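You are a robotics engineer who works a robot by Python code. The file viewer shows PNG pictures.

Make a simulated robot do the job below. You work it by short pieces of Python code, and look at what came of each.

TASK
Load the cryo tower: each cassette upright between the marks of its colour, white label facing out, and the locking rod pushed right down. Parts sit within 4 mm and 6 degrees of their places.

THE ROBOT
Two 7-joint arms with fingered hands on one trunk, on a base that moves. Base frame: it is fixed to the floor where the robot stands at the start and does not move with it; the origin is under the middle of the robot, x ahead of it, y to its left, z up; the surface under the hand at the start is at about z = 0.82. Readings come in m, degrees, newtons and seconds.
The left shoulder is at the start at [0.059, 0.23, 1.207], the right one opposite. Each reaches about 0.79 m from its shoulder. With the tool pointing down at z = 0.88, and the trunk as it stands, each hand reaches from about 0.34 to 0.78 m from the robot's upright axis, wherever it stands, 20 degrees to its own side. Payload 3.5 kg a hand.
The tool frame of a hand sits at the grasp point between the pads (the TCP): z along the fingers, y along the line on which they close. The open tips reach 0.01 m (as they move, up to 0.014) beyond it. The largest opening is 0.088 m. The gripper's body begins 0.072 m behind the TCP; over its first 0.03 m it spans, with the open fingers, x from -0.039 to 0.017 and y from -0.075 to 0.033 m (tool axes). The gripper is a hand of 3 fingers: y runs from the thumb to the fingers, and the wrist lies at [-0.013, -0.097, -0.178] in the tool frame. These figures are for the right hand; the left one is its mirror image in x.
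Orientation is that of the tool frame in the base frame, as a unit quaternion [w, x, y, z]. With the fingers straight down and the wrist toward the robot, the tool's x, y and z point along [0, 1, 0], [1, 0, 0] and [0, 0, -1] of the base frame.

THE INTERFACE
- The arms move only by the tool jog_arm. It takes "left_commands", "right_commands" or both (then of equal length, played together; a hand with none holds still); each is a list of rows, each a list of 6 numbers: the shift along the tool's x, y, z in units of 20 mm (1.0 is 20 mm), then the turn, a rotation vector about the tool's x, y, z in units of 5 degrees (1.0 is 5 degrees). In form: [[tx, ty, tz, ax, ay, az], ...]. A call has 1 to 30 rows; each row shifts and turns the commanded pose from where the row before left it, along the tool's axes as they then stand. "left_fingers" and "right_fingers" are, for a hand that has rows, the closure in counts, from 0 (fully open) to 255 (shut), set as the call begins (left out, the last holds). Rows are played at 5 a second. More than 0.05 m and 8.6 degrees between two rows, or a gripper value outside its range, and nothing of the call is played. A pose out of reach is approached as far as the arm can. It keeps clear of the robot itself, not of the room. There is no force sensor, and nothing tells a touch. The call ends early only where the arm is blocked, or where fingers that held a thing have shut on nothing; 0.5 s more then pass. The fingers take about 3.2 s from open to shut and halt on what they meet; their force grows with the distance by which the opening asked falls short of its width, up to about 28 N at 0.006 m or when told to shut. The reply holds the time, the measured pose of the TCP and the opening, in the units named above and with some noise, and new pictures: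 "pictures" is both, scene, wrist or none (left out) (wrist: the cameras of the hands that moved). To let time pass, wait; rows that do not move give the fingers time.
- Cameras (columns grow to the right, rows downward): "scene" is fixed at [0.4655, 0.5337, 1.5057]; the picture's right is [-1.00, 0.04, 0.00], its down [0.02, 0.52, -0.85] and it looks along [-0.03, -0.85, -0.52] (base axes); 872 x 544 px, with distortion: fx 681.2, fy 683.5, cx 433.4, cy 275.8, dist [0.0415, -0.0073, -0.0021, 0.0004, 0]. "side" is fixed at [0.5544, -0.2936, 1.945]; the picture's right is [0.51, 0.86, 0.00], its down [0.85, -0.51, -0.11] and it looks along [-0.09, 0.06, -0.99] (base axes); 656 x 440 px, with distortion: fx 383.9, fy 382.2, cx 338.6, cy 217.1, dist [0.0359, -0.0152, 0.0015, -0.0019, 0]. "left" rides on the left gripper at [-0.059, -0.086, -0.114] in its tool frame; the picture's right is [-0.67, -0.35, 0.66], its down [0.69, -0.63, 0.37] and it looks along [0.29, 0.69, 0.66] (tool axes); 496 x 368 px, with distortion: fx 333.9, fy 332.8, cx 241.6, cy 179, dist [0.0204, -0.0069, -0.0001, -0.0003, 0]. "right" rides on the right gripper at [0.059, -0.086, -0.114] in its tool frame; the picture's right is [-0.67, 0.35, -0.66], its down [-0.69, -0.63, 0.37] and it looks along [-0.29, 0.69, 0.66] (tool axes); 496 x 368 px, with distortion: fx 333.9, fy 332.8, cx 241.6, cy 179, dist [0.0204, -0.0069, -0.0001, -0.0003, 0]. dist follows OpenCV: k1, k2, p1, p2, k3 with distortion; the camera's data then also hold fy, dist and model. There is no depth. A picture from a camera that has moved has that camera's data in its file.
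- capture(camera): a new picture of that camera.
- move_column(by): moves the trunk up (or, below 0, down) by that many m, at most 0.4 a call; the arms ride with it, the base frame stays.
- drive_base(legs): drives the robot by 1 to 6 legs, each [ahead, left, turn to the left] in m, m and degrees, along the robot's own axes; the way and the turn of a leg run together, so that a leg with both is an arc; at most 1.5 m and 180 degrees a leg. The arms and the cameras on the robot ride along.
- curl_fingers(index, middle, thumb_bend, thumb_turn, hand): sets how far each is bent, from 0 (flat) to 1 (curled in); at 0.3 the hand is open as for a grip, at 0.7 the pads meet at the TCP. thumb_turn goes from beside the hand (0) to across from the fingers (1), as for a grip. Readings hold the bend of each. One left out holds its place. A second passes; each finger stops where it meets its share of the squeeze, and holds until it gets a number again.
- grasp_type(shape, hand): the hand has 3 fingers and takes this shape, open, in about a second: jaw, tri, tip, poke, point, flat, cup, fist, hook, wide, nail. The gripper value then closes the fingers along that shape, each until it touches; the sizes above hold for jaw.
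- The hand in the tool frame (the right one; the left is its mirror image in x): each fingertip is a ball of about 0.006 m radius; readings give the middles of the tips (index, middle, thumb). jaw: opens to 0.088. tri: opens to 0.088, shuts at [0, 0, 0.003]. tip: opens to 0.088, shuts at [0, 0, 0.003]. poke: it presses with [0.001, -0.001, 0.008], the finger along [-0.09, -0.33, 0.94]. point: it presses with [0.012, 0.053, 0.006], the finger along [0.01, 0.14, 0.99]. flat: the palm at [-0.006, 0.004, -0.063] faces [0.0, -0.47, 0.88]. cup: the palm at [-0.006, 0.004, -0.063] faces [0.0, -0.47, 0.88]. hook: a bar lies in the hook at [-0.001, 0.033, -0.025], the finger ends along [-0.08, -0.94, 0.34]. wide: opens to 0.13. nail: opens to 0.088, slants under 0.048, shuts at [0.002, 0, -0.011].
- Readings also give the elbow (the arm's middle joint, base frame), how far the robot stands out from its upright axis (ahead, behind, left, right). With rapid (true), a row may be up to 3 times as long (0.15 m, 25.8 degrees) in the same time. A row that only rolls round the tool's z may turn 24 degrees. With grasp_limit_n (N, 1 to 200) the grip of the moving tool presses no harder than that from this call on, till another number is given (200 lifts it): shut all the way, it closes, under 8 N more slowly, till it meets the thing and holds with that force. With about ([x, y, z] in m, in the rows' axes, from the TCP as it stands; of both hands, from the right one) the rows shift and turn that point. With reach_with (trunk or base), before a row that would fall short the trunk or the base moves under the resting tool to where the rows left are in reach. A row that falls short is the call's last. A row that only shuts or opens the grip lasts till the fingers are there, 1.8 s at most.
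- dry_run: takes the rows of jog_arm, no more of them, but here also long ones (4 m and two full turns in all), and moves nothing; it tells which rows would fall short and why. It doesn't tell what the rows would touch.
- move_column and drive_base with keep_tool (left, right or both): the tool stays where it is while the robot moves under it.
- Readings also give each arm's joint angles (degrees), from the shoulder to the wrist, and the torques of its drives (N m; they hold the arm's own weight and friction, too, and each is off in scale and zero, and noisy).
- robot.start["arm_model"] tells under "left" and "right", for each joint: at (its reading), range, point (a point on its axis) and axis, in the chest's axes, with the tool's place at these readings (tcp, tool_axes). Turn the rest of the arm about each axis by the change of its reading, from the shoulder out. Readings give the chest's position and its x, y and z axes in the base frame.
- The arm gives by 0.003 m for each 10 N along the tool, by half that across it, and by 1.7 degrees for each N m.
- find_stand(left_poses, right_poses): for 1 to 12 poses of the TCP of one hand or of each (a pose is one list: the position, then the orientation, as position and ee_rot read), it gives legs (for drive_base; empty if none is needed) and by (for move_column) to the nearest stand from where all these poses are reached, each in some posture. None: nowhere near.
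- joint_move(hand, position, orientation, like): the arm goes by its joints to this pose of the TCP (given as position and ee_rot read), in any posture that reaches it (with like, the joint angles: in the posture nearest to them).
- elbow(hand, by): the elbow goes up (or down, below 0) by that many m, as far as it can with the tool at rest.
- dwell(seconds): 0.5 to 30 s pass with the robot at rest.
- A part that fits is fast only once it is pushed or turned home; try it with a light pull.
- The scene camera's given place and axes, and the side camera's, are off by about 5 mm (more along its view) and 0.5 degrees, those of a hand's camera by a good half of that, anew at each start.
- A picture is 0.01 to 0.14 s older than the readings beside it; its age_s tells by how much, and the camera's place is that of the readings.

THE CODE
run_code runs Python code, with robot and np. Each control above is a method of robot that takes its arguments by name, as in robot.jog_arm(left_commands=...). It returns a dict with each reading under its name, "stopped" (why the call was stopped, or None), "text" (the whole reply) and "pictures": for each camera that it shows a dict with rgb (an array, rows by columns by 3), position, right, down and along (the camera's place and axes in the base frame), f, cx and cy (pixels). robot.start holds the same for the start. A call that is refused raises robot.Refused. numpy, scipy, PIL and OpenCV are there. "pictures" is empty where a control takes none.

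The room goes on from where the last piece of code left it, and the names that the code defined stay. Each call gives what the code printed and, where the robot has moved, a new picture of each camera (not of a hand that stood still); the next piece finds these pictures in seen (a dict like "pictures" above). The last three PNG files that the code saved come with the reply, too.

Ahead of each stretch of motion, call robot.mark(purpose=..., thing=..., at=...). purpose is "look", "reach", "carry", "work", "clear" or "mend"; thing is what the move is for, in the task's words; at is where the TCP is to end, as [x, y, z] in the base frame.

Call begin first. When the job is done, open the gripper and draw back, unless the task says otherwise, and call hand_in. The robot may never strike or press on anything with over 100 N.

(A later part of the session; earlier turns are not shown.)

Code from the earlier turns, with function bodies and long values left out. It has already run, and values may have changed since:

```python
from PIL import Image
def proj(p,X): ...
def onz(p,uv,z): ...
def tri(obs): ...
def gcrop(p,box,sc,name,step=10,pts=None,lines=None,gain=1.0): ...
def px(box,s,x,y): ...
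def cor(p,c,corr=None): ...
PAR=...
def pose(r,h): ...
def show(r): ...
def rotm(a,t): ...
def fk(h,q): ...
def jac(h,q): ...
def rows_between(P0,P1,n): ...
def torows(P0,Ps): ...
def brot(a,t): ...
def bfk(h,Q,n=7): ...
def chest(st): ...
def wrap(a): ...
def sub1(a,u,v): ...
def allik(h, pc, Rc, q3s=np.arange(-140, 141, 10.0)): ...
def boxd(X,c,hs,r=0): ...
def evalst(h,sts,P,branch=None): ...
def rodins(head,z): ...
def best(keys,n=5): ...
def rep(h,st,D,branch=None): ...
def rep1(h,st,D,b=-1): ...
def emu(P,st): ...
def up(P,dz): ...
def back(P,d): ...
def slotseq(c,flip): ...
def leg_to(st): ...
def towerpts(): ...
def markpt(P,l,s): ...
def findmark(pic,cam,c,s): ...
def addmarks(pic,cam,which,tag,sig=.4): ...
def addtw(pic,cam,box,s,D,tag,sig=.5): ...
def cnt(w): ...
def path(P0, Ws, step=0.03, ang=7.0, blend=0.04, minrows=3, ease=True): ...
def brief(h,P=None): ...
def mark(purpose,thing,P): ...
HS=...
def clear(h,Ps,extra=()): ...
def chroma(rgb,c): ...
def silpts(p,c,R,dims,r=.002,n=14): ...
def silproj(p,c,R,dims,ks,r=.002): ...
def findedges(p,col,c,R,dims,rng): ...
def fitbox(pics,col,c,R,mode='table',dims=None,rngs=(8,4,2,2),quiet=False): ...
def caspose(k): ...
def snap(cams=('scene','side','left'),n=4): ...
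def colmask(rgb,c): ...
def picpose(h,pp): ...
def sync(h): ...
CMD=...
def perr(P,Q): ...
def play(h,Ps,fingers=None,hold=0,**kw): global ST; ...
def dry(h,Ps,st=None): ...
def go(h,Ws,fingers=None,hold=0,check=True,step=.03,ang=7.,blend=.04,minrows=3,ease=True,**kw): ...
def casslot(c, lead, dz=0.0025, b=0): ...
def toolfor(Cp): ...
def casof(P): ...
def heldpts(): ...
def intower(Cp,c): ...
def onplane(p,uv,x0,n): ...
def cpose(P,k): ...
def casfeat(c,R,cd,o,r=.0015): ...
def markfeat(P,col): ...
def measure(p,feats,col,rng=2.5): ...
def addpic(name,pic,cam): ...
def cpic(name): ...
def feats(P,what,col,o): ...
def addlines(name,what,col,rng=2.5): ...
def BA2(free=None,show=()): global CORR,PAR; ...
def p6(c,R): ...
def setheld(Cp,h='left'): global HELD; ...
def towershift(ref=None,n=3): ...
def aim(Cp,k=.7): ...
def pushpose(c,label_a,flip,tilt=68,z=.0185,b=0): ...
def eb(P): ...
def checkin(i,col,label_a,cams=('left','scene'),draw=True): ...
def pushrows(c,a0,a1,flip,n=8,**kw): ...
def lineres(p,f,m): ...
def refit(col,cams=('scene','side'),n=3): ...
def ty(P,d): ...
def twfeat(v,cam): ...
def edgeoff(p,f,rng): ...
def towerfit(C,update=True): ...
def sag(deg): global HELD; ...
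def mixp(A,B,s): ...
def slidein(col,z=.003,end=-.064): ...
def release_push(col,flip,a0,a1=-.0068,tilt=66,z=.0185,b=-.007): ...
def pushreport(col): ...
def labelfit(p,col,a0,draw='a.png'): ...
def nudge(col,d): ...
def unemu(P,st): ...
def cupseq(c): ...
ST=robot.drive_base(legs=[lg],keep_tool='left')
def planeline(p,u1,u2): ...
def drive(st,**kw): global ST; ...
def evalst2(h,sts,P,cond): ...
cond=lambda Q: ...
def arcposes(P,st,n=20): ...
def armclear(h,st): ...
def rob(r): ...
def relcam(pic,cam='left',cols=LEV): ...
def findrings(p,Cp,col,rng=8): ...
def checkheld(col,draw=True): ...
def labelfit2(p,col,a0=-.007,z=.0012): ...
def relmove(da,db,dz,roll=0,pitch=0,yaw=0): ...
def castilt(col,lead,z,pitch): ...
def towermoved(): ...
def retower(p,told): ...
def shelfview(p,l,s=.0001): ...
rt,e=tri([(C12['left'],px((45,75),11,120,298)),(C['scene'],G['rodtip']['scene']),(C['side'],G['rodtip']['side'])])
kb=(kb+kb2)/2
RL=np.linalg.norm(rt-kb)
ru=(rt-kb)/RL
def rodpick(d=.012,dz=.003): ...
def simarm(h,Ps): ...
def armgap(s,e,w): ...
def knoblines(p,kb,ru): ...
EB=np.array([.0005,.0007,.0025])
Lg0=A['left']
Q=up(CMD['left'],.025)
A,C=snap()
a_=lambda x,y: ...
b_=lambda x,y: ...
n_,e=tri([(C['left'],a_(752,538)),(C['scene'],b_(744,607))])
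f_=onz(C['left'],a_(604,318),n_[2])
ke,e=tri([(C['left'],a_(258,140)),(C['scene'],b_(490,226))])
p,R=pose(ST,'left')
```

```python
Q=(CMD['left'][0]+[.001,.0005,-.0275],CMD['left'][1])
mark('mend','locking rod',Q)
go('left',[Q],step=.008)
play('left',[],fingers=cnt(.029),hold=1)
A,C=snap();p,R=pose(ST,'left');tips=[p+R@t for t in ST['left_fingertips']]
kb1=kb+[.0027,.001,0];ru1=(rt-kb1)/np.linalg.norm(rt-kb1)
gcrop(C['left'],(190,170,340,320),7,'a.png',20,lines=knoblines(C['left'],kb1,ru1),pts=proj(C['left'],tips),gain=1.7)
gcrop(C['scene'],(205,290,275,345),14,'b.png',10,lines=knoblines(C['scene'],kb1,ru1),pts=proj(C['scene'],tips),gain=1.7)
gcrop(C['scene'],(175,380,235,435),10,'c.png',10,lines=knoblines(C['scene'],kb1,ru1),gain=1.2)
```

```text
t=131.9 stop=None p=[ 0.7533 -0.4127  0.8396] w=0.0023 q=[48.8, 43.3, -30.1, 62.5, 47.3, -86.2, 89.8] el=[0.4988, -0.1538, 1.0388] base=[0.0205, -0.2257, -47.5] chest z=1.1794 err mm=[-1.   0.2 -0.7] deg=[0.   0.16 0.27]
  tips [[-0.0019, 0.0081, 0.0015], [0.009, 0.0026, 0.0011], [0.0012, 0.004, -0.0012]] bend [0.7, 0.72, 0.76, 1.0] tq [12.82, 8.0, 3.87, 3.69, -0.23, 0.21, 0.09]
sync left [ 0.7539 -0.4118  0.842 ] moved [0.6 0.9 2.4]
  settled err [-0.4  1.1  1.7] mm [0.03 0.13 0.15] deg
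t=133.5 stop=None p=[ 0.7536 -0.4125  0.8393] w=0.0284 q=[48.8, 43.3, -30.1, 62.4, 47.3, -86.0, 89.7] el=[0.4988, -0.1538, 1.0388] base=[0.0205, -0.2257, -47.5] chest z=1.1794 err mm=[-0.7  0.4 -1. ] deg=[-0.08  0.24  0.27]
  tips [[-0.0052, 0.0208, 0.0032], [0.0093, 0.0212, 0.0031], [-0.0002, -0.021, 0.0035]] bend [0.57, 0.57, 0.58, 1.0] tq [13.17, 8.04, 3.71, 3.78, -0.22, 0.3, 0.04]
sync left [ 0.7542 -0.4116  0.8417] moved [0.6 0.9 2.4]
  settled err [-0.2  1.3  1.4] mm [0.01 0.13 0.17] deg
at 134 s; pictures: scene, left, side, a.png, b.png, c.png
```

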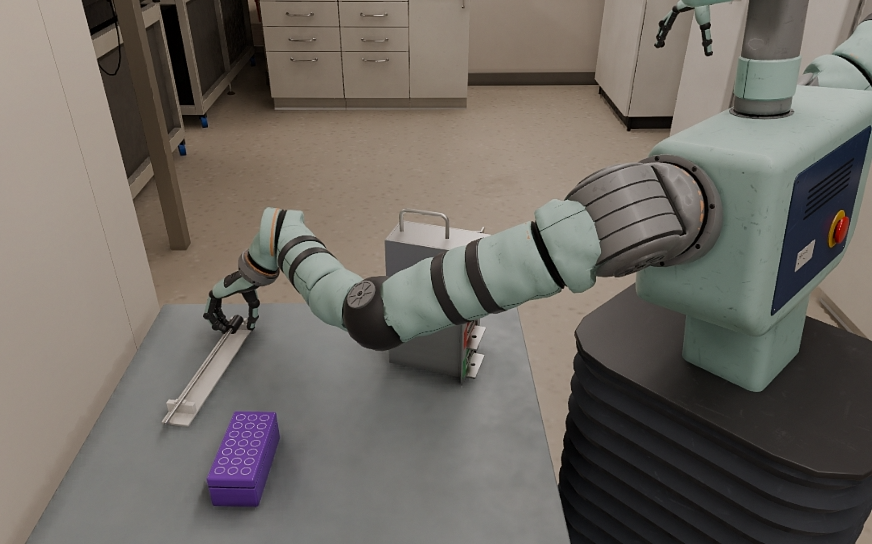

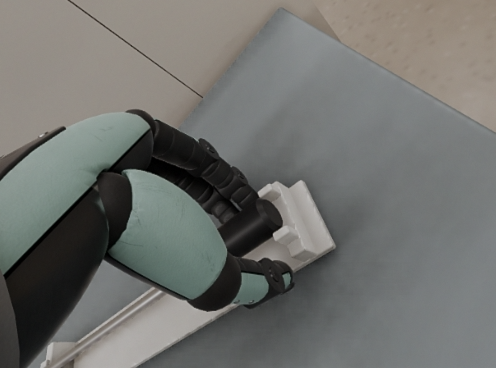

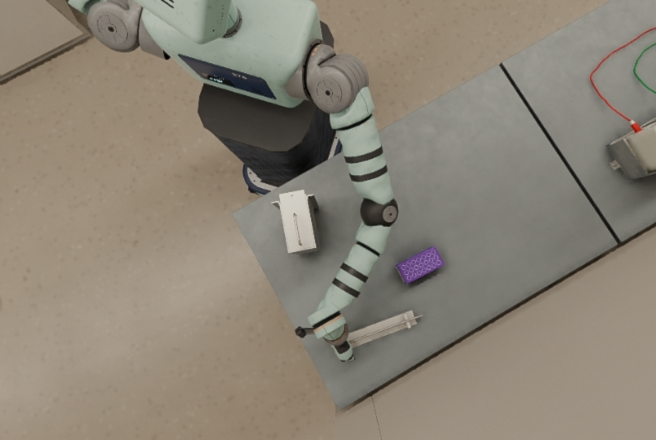

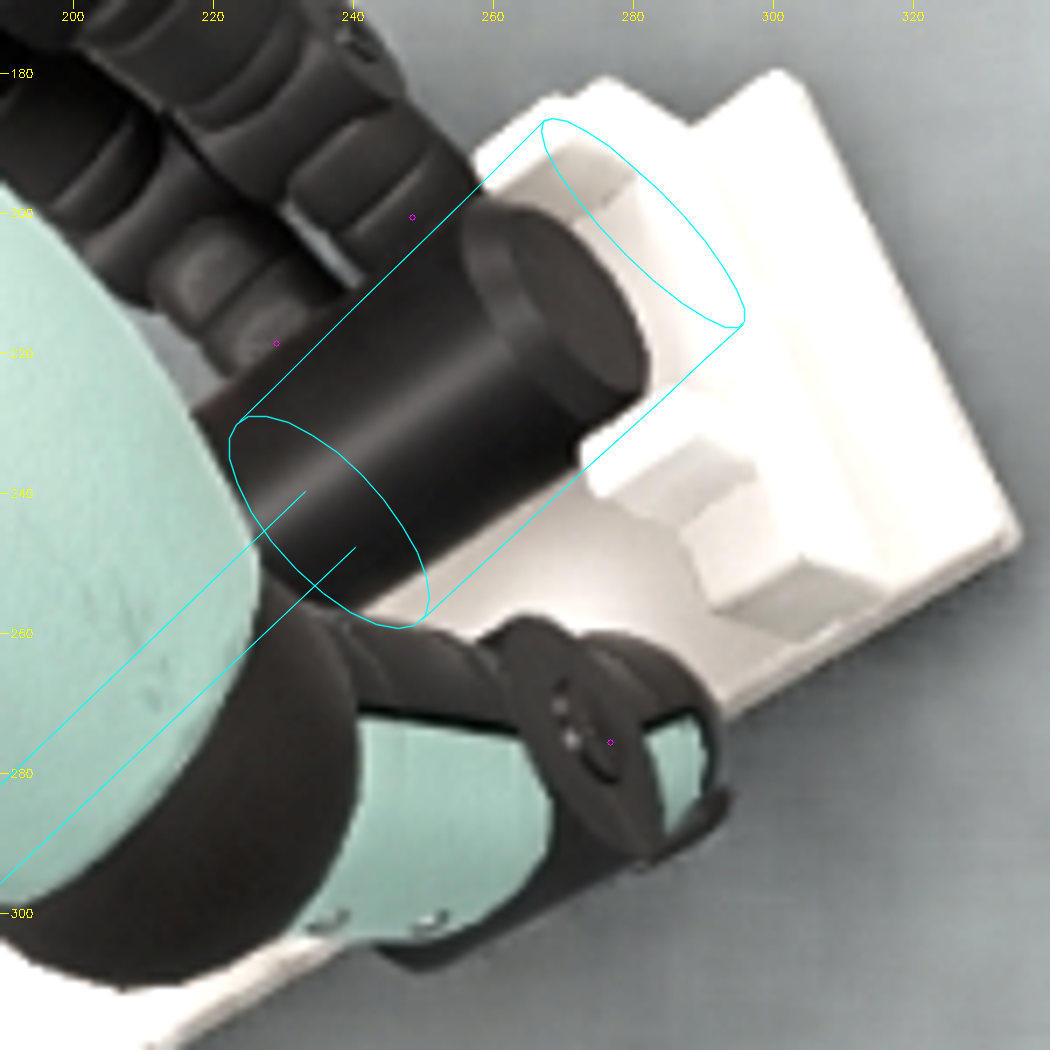

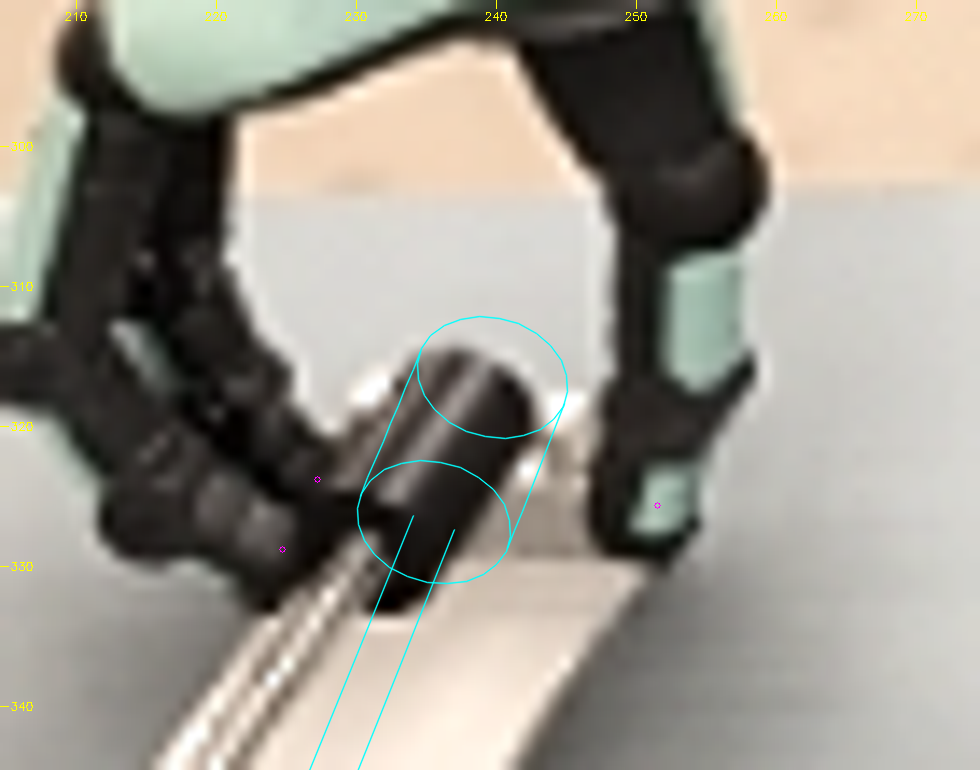

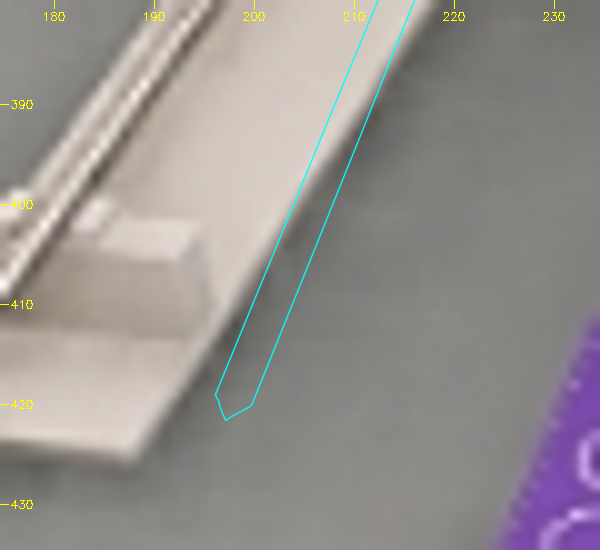

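```python
C16=C
ke,e=tri([(C['left'],px((190,170),7,578,295)),(C['scene'],px((205,290),14,462,409))]);print('knob end',ke,e)
gcrop(C['scene'],(150,385,210,435),14,'a.png',10,gain=1.2)
gcrop(C['side'],(345,295,435,355),11,'b.png',10,gain=1.0)
gcrop(C['left'],(30,270,190,368),6,'c.png',10,gain=1.3)
```

```text
knob end [ 0.7579 -0.426   0.8416] [0.0011, 0.0011]
at 134 s; pictures: a.png, b.png, c.png
```

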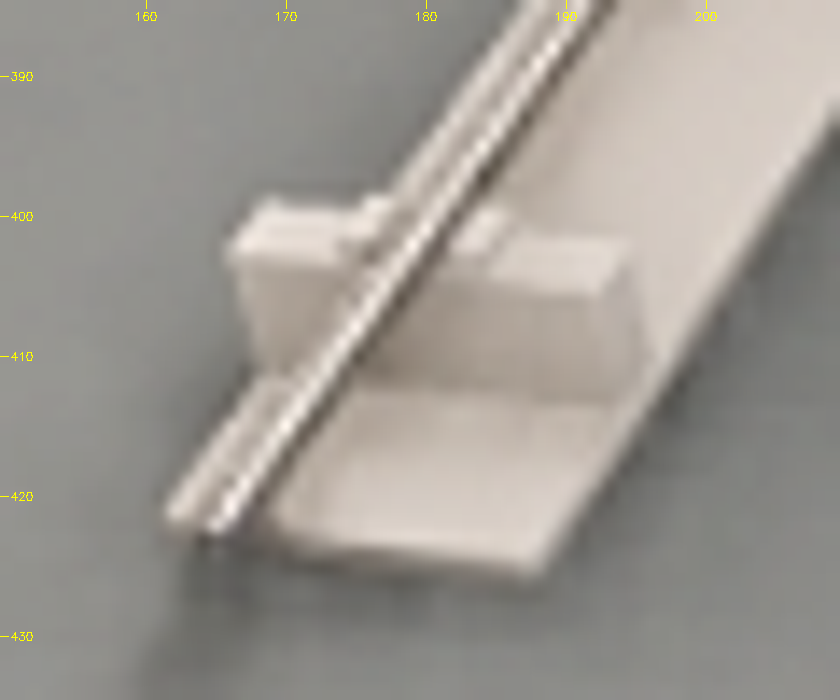

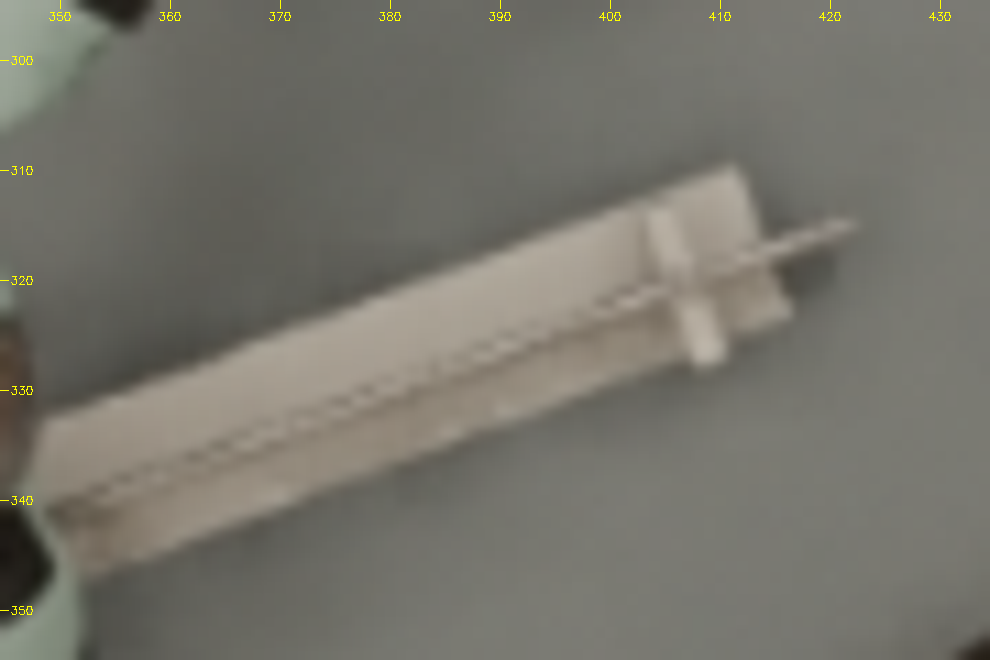

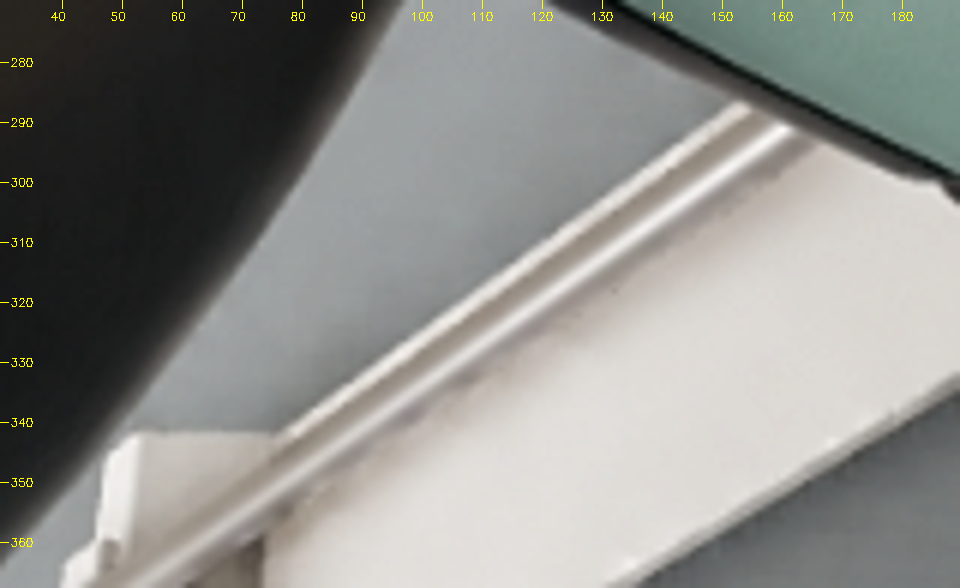

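```python
rt,e=tri([(C['scene'],px((150,385),14,212,535)),(C['side'],px((345,295),11,858,222))]);print('tip',rt,e,np.linalg.norm(rt-ke))
tA,e=tri([(C['scene'],px((150,385),14,538,572)),(C['side'],px((345,295),11,735,162))]);print('tray corner A',tA,'was',PAR['trayA'])
ru=rt-ke;ru[2]=0;ru/=np.linalg.norm(ru);kb=ke+ru*.03;nx=np.cross(ru,[0,0,1]);print(ru,np.degrees(np.arctan2(ru[1],ru[0])))
U=proj(C['left'],tips);Mk=np.array([-ru,nx,[0,0,1]]).T
for i,xy in((1,(268,568)),(2,(637,517))):
    X,e=tri([(C['left'],U[i]),(C['scene'],px((205,290),14,*xy))]);print(i,np.round((X-kb)@Mk*1000,1),'from pose',np.round((tips[i]-kb)@Mk*1000,1),e)
def circ(p,X,r):
    d=X-p['position'];e1=np.cross(d,[0,0,1]);e1/=np.linalg.norm(e1);e2=np.cross(d/np.linalg.norm(d),e1);th=np.linspace(0,2*np.pi,25);U=proj(p,X+r*(np.outer(np.cos(th),e1)+np.outer(np.sin(th),e2)));return list(zip(U[:-1],U[1:]))
gcrop(C['left'],(190,170,340,320),6,'a.png',20,lines=knoblines(C['left'],kb,ru)+sum([circ(C['left'],t,.006) for t in tips],[]),gain=1.7)
gcrop(C['scene'],(208,305,262,342),20,'b.png',10,lines=knoblines(C['scene'],kb,ru)+sum([circ(C['scene'],t,.006) for t in tips],[]),gain=1.7)
```

```text
tip [ 0.8069 -0.178   0.8429] [0.0004, 0.0004] 0.25284730047220627
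tray corner A [ 0.7832 -0.1948  0.821 ] was [ 0.7413 -0.1943  0.8206]
[0.1939 0.981  0.    ] 78.81806135966059
1 [ 2.7 14.5 -5. ] from pose [ 4.  13.  -3.1] [0.0001, 0.0001]
2 [ 19.  -25.6  -4.9] from pose [ 20.1 -27.1  -3.4] [0.0007, 0.0007]
at 134 s; pictures: a.png, b.png
```

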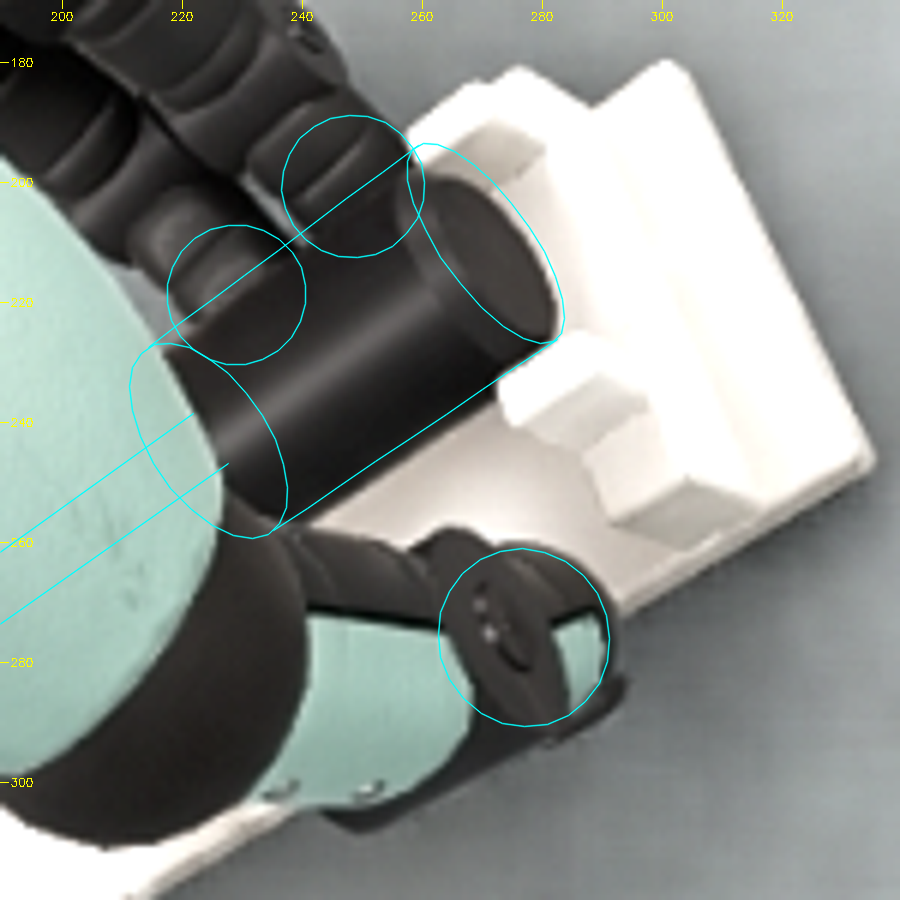

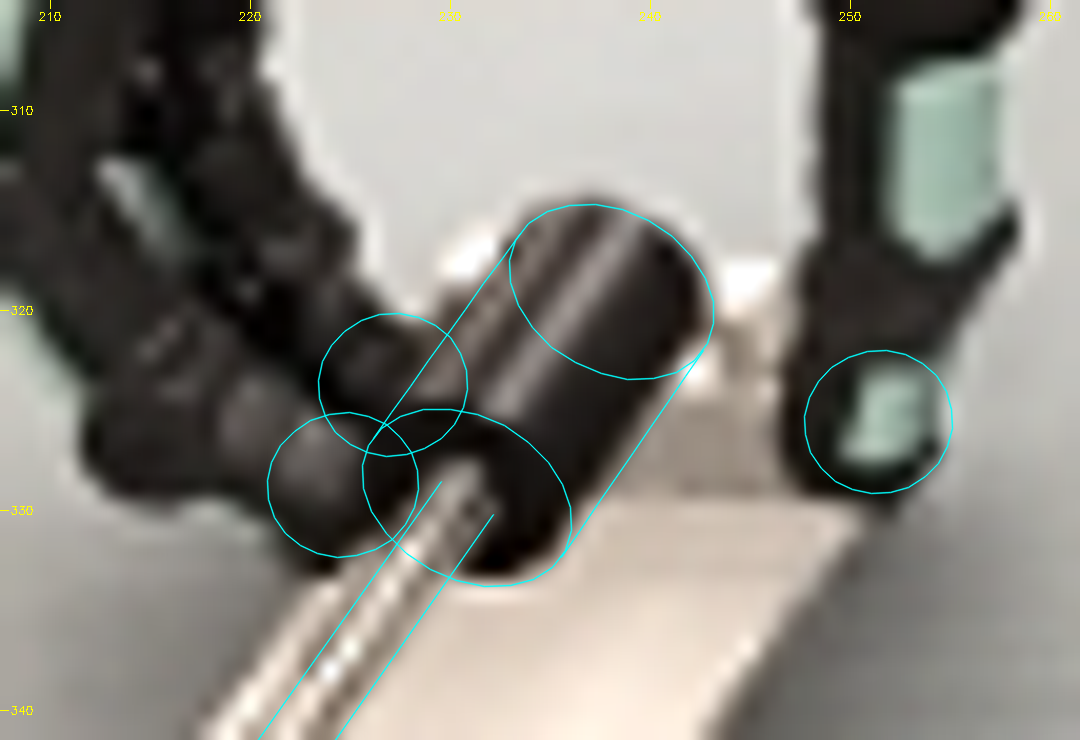

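```python
print(HS); print(EB); print(CMD['left']); print(kb,ru,ke,rt,nx,RL)
A,C=snap(('scene','side','left'),4)
for c in C: Image.fromarray(C[c]['rgb']).save(f'/tmp/v_{c}.png')
```

```text
[([0, 0.05, 0], 0.012), ([0, 0.052, -0.028], 0.02), ([0, 0.025, -0.06], 0.022), ([0, -0.05, 0], 0.008), ([0, -0.035, -0.04], 0.014), ([0, -0.01, -0.08], 0.026), ([0.012, -0.05, -0.115], 0.04), ([0.013, -0.075, -0.15], 0.048), ([0.013, -0.097, -0.178], 0.052), ([-0.065, -0.093, -0.122], 0.026)]
[0.0005 0.0007 0.0025]
(array([ 0.7543, -0.4129,  0.8403]), array([[ 0.0387,  0.9993,  0.    ],
       [ 0.9993, -0.0387,  0.    ],
       [-0.    , -0.    , -1.    ]]))
[ 0.7637 -0.3966  0.8416] [0.1939 0.981  0.    ] [ 0.7579 -0.426   0.8416] [ 0.8069 -0.178   0.8429] [ 0.981  -0.1939  0.    ] 0.22341682034439575
at 134 s; pictures: v_scene.png, v_side.png, v_left.png
```

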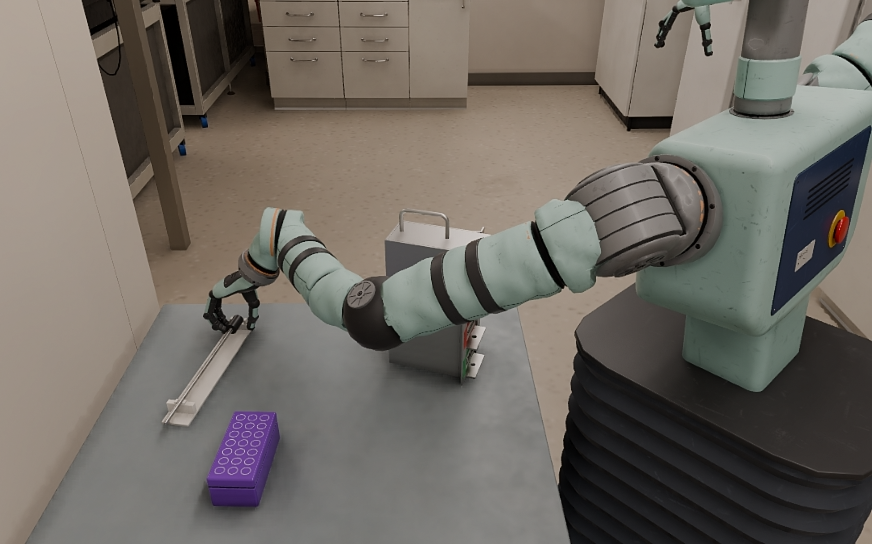

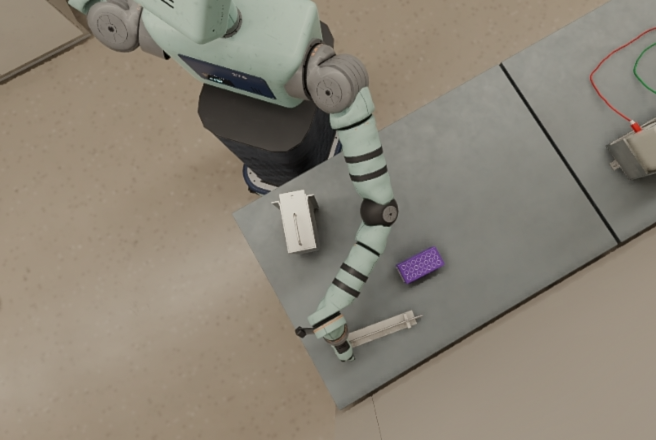

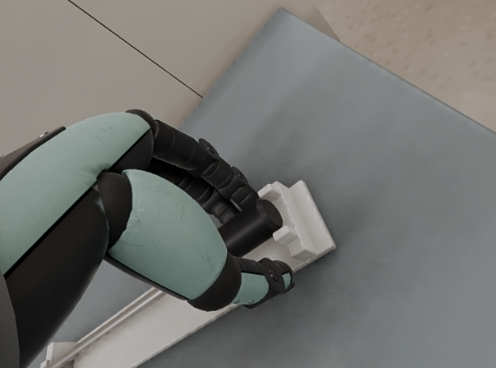

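```python
P=sync('left')
tips=[P[0]+P[1]@np.array(t) for t in ST['left_fingertips']]
L=knoblines(C['left'],kb,ru)+sum([circ(C['left'],t,.006) for t in tips],[])
gcrop(C['left'],(170,130,350,320),5,'/tmp/a.png',20,lines=L,gain=1.6)
gcrop(C['left'],(170,130,350,320),5,'/tmp/b.png',20,gain=1.8)
L=knoblines(C['scene'],kb,ru)+sum([circ(C['scene'],t,.006) for t in tips],[])
gcrop(C['scene'],(190,280,280,360),10,'/tmp/c.png',10,lines=L,gain=1.6)
```

```text
sync left [ 0.7542 -0.4116  0.8417] moved [0. 0. 0.]
at 134 s; pictures: a.png, b.png, c.png
```

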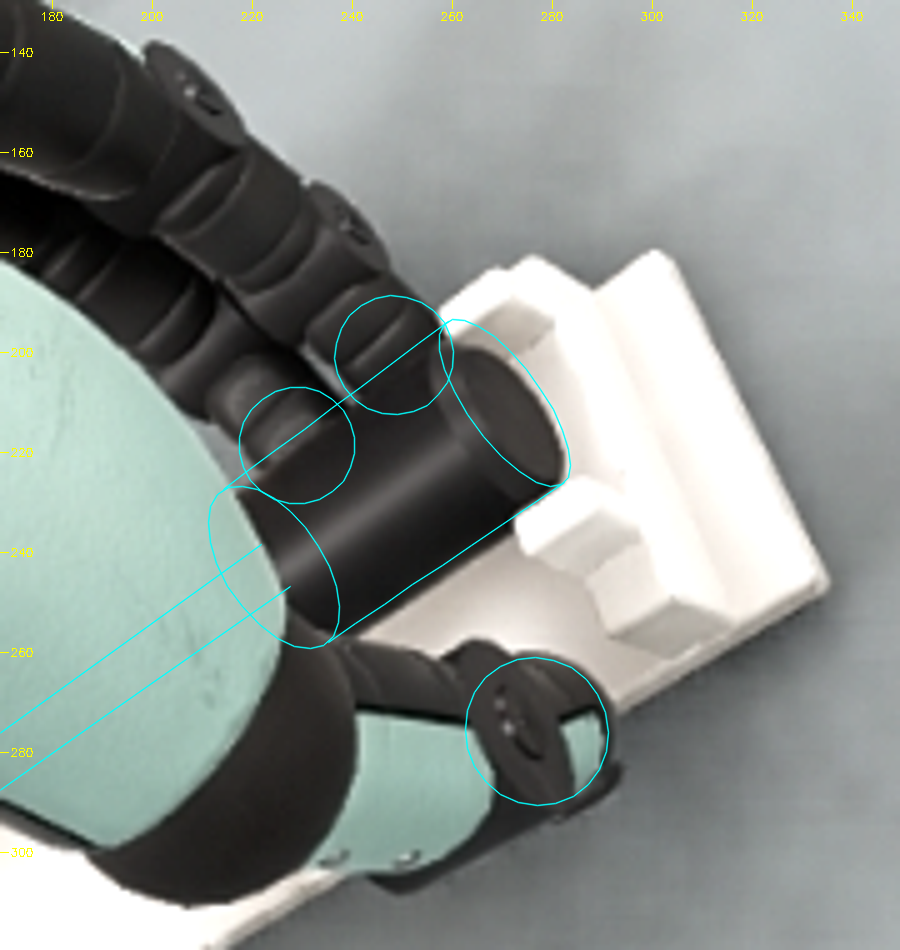

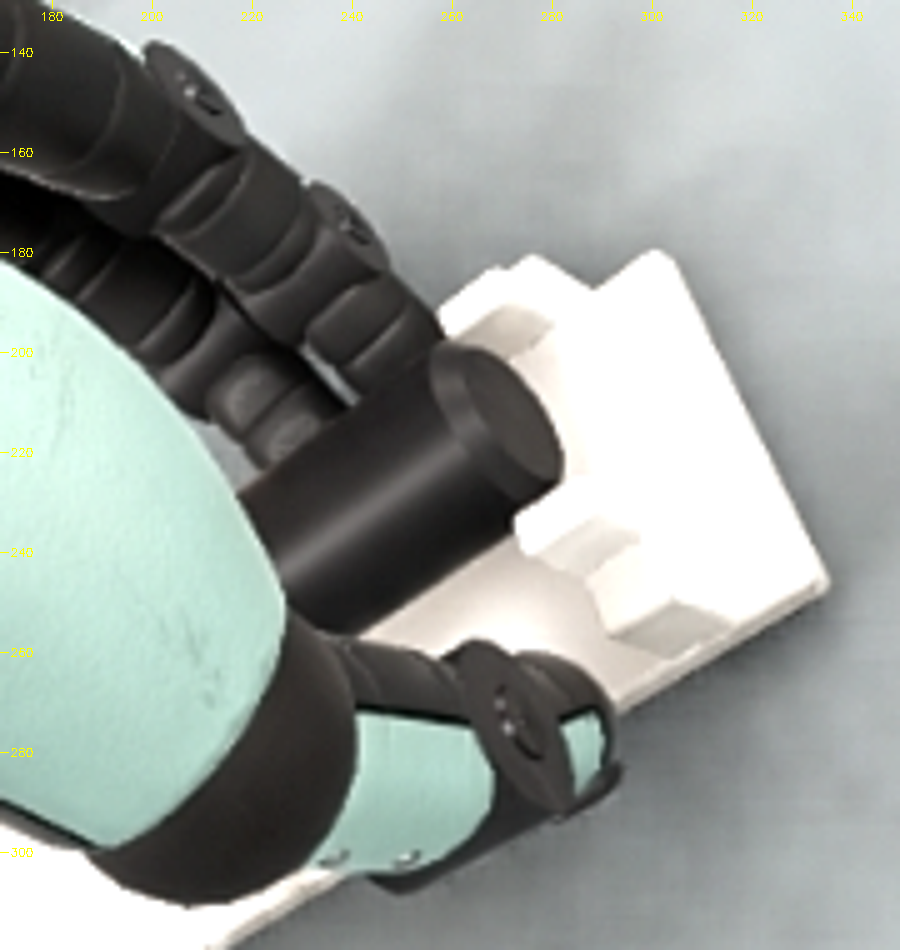

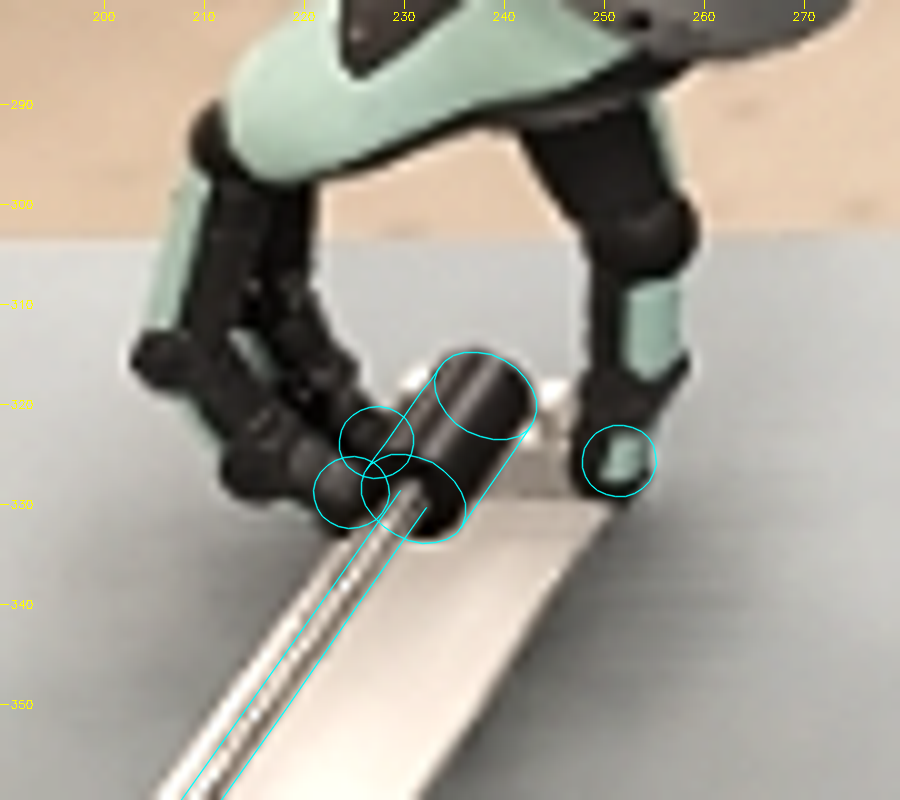

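```python
P=sync('left');off=P[0]-CMD['left'][0];print(off)
G=rodpick(.0132,.0050);Gc=(G[0]-off,G[1])
W1=mixp(CMD['left'],Gc,.55);W1=(np.r_[W1[0][:2],CMD['left'][0][2]+.0015],W1[1])
mark('mend','locking rod',G)
go('left',[W1,Gc],step=.004,ang=3.,blend=.003)
A,C=snap(('scene','side','left'),4)
def showknob():
    P=pose(ST,'left');tips=[P[0]+P[1]@np.array(t) for t in ST['left_fingertips']]
    for t in tips: print('tip d,lat,h',np.round(np.array([(kb-t)@ru,(t-kb)@nx,(t-kb)[2]])*1000,1))
    L=knoblines(C['left'],kb,ru)+sum([circ(C['left'],t,.006) for t in tips],[])
    gcrop(C['left'],(170,130,350,320),5,'/tmp/a.png',20,lines=L,gain=1.6)
    L=knoblines(C['scene'],kb,ru)+sum([circ(C['scene'],t,.006) for t in tips],[])
    gcrop(C['scene'],(190,280,280,360),10,'/tmp/c.png',10,lines=L,gain=1.6)
    gcrop(C['scene'],(190,280,280,360),10,'/tmp/b.png',10,gain=1.8)
showknob()
```

```text
sync left [ 0.7542 -0.4116  0.8417] moved [0. 0. 0.]
[-0.0002  0.0013  0.0014]
t=134.8 stop=None p=[ 0.7601 -0.4113  0.8461] w=0.0284 q=[48.2, 45.8, -30.2, 62.8, 50.0, -79.1, 77.9] el=[0.5065, -0.1424, 1.0395] base=[0.0205, -0.2257, -47.5] chest z=1.1794 err mm=[-1.2 -0.5  0.9] deg=[0.03 0.32 0.31]
  tips [[-0.0052, 0.0208, 0.0032], [0.0098, 0.02, 0.0031], [-0.0002, -0.021, 0.0035]] bend [0.57, 0.57, 0.58, 1.0] tq [12.74, 9.03, 4.15, 3.76, -0.19, 0.3, 0.06]
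sync left [ 0.7638 -0.4111  0.8465] moved [3.7 0.2 0.4]
  settled err [ 2.5 -0.4  1.2] mm [-0.09  0.28  0.27] deg
tip d,lat,h [19.4 23.7  1.6]
tip d,lat,h [ 4.4 22.8  1.6]
tip d,lat,h [ 14.6 -18.1   1.4]
at 135 s; pictures: scene, left, side, a.png, c.png, b.png
```

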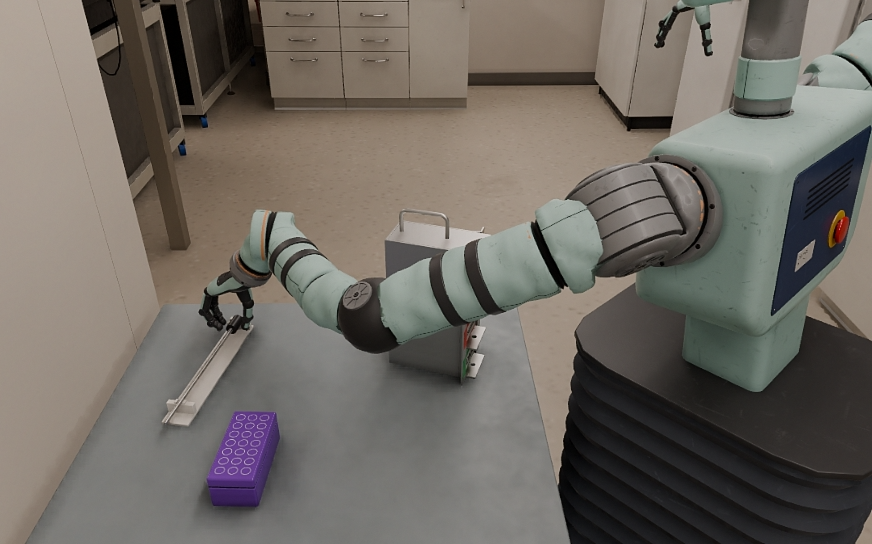

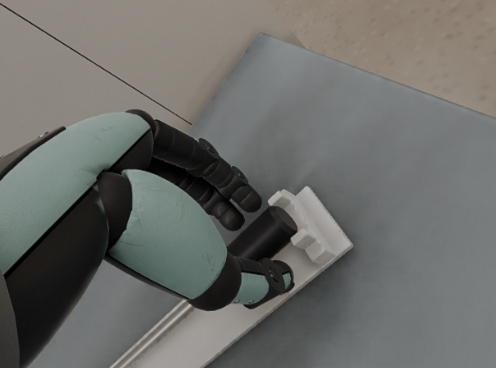

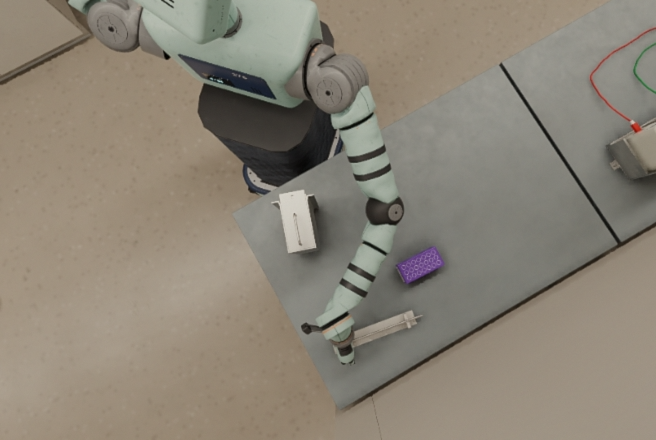

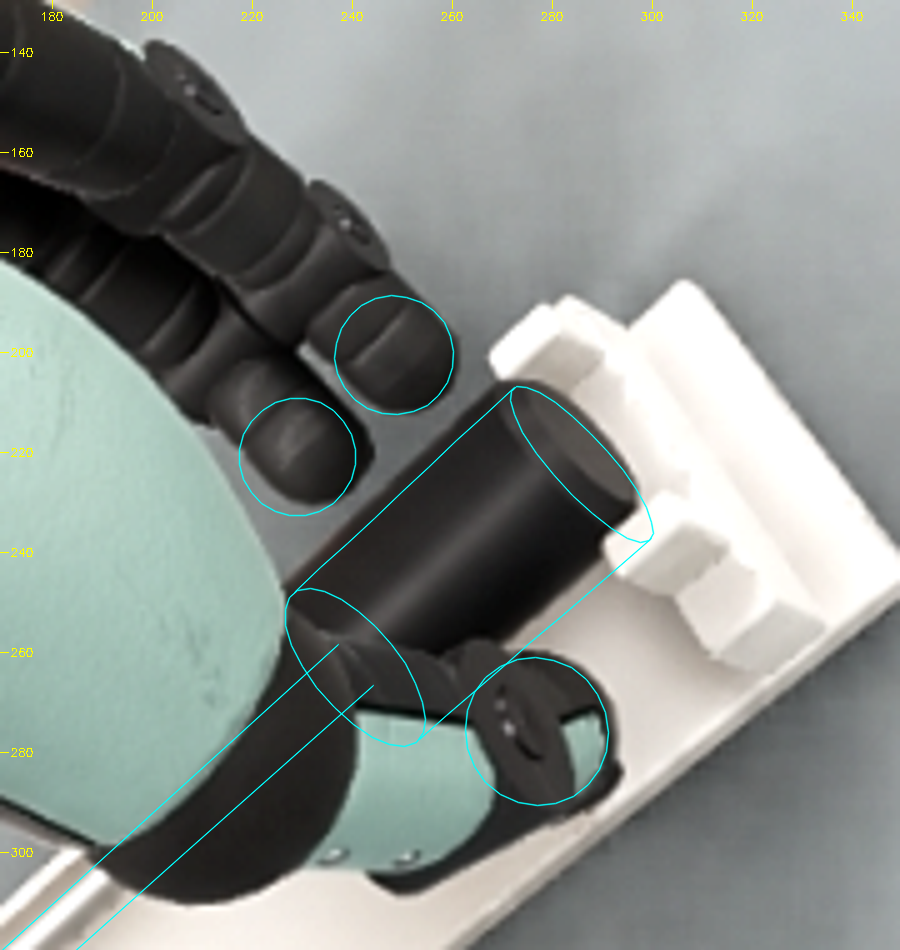

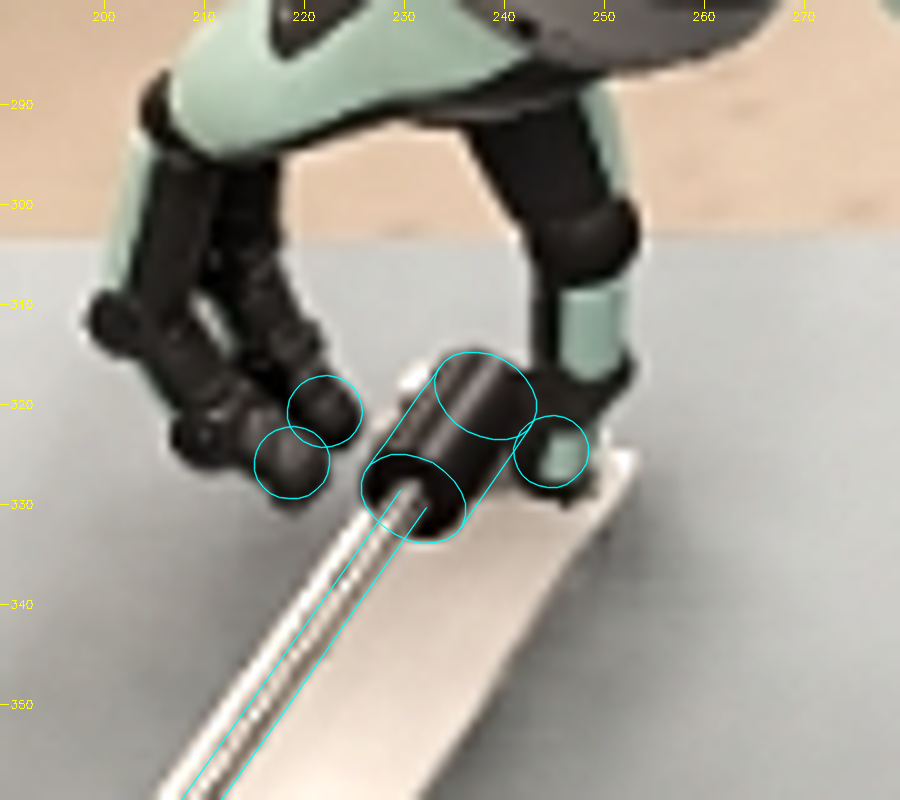

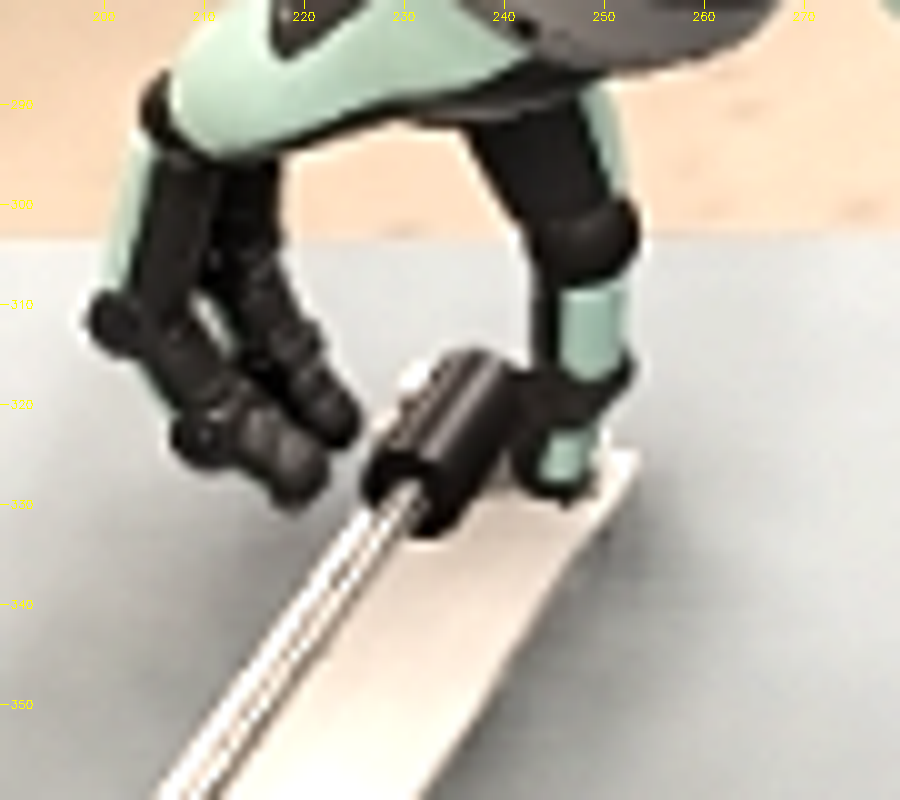

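```python
Gc=(CMD['left'][0]-nx*.0016,CMD['left'][1])
mark('reach','locking rod',G)
play('left',[Gc],fingers=255,hold=6,grasp_limit_n=8)
A,C=snap(('scene','side','left'),4);showknob()
r=robot.capture(camera='left');print(r['text'])
```

```text
t=136.7 stop=None p=[ 0.759  -0.4104  0.8454] w=0.0127 q=[47.8, 46.1, -30.1, 63.6, 50.1, -79.5, 78.3] el=[0.5047, -0.1409, 1.0389] base=[0.0205, -0.2257, -47.5] chest z=1.1794 err mm=[-0.7  0.1  0.2] deg=[0.03 0.32 0.31]
  tips [[-0.0055, 0.0129, 0.0027], [0.0098, 0.013, 0.0038], [0.0, -0.0133, 0.0028]] bend [0.64, 0.64, 0.64, 1.0] tq [12.53, 8.4, 4.15, 3.77, -0.19, 0.25, 0.05]
sync left [ 0.7609 -0.409   0.8461] moved [1.9 1.4 0.7]
  settled err [1.2 1.4 0.9] mm [-0.08  0.32  0.4 ] deg
tip d,lat,h [18.2 12.6  1.7]
tip d,lat,h [ 2.9 12.6  0.6]
tip d,lat,h [ 12.8 -13.6   1.7]
taken
at 137 s; pictures: scene, left, side, a.png, c.png, b.png
```

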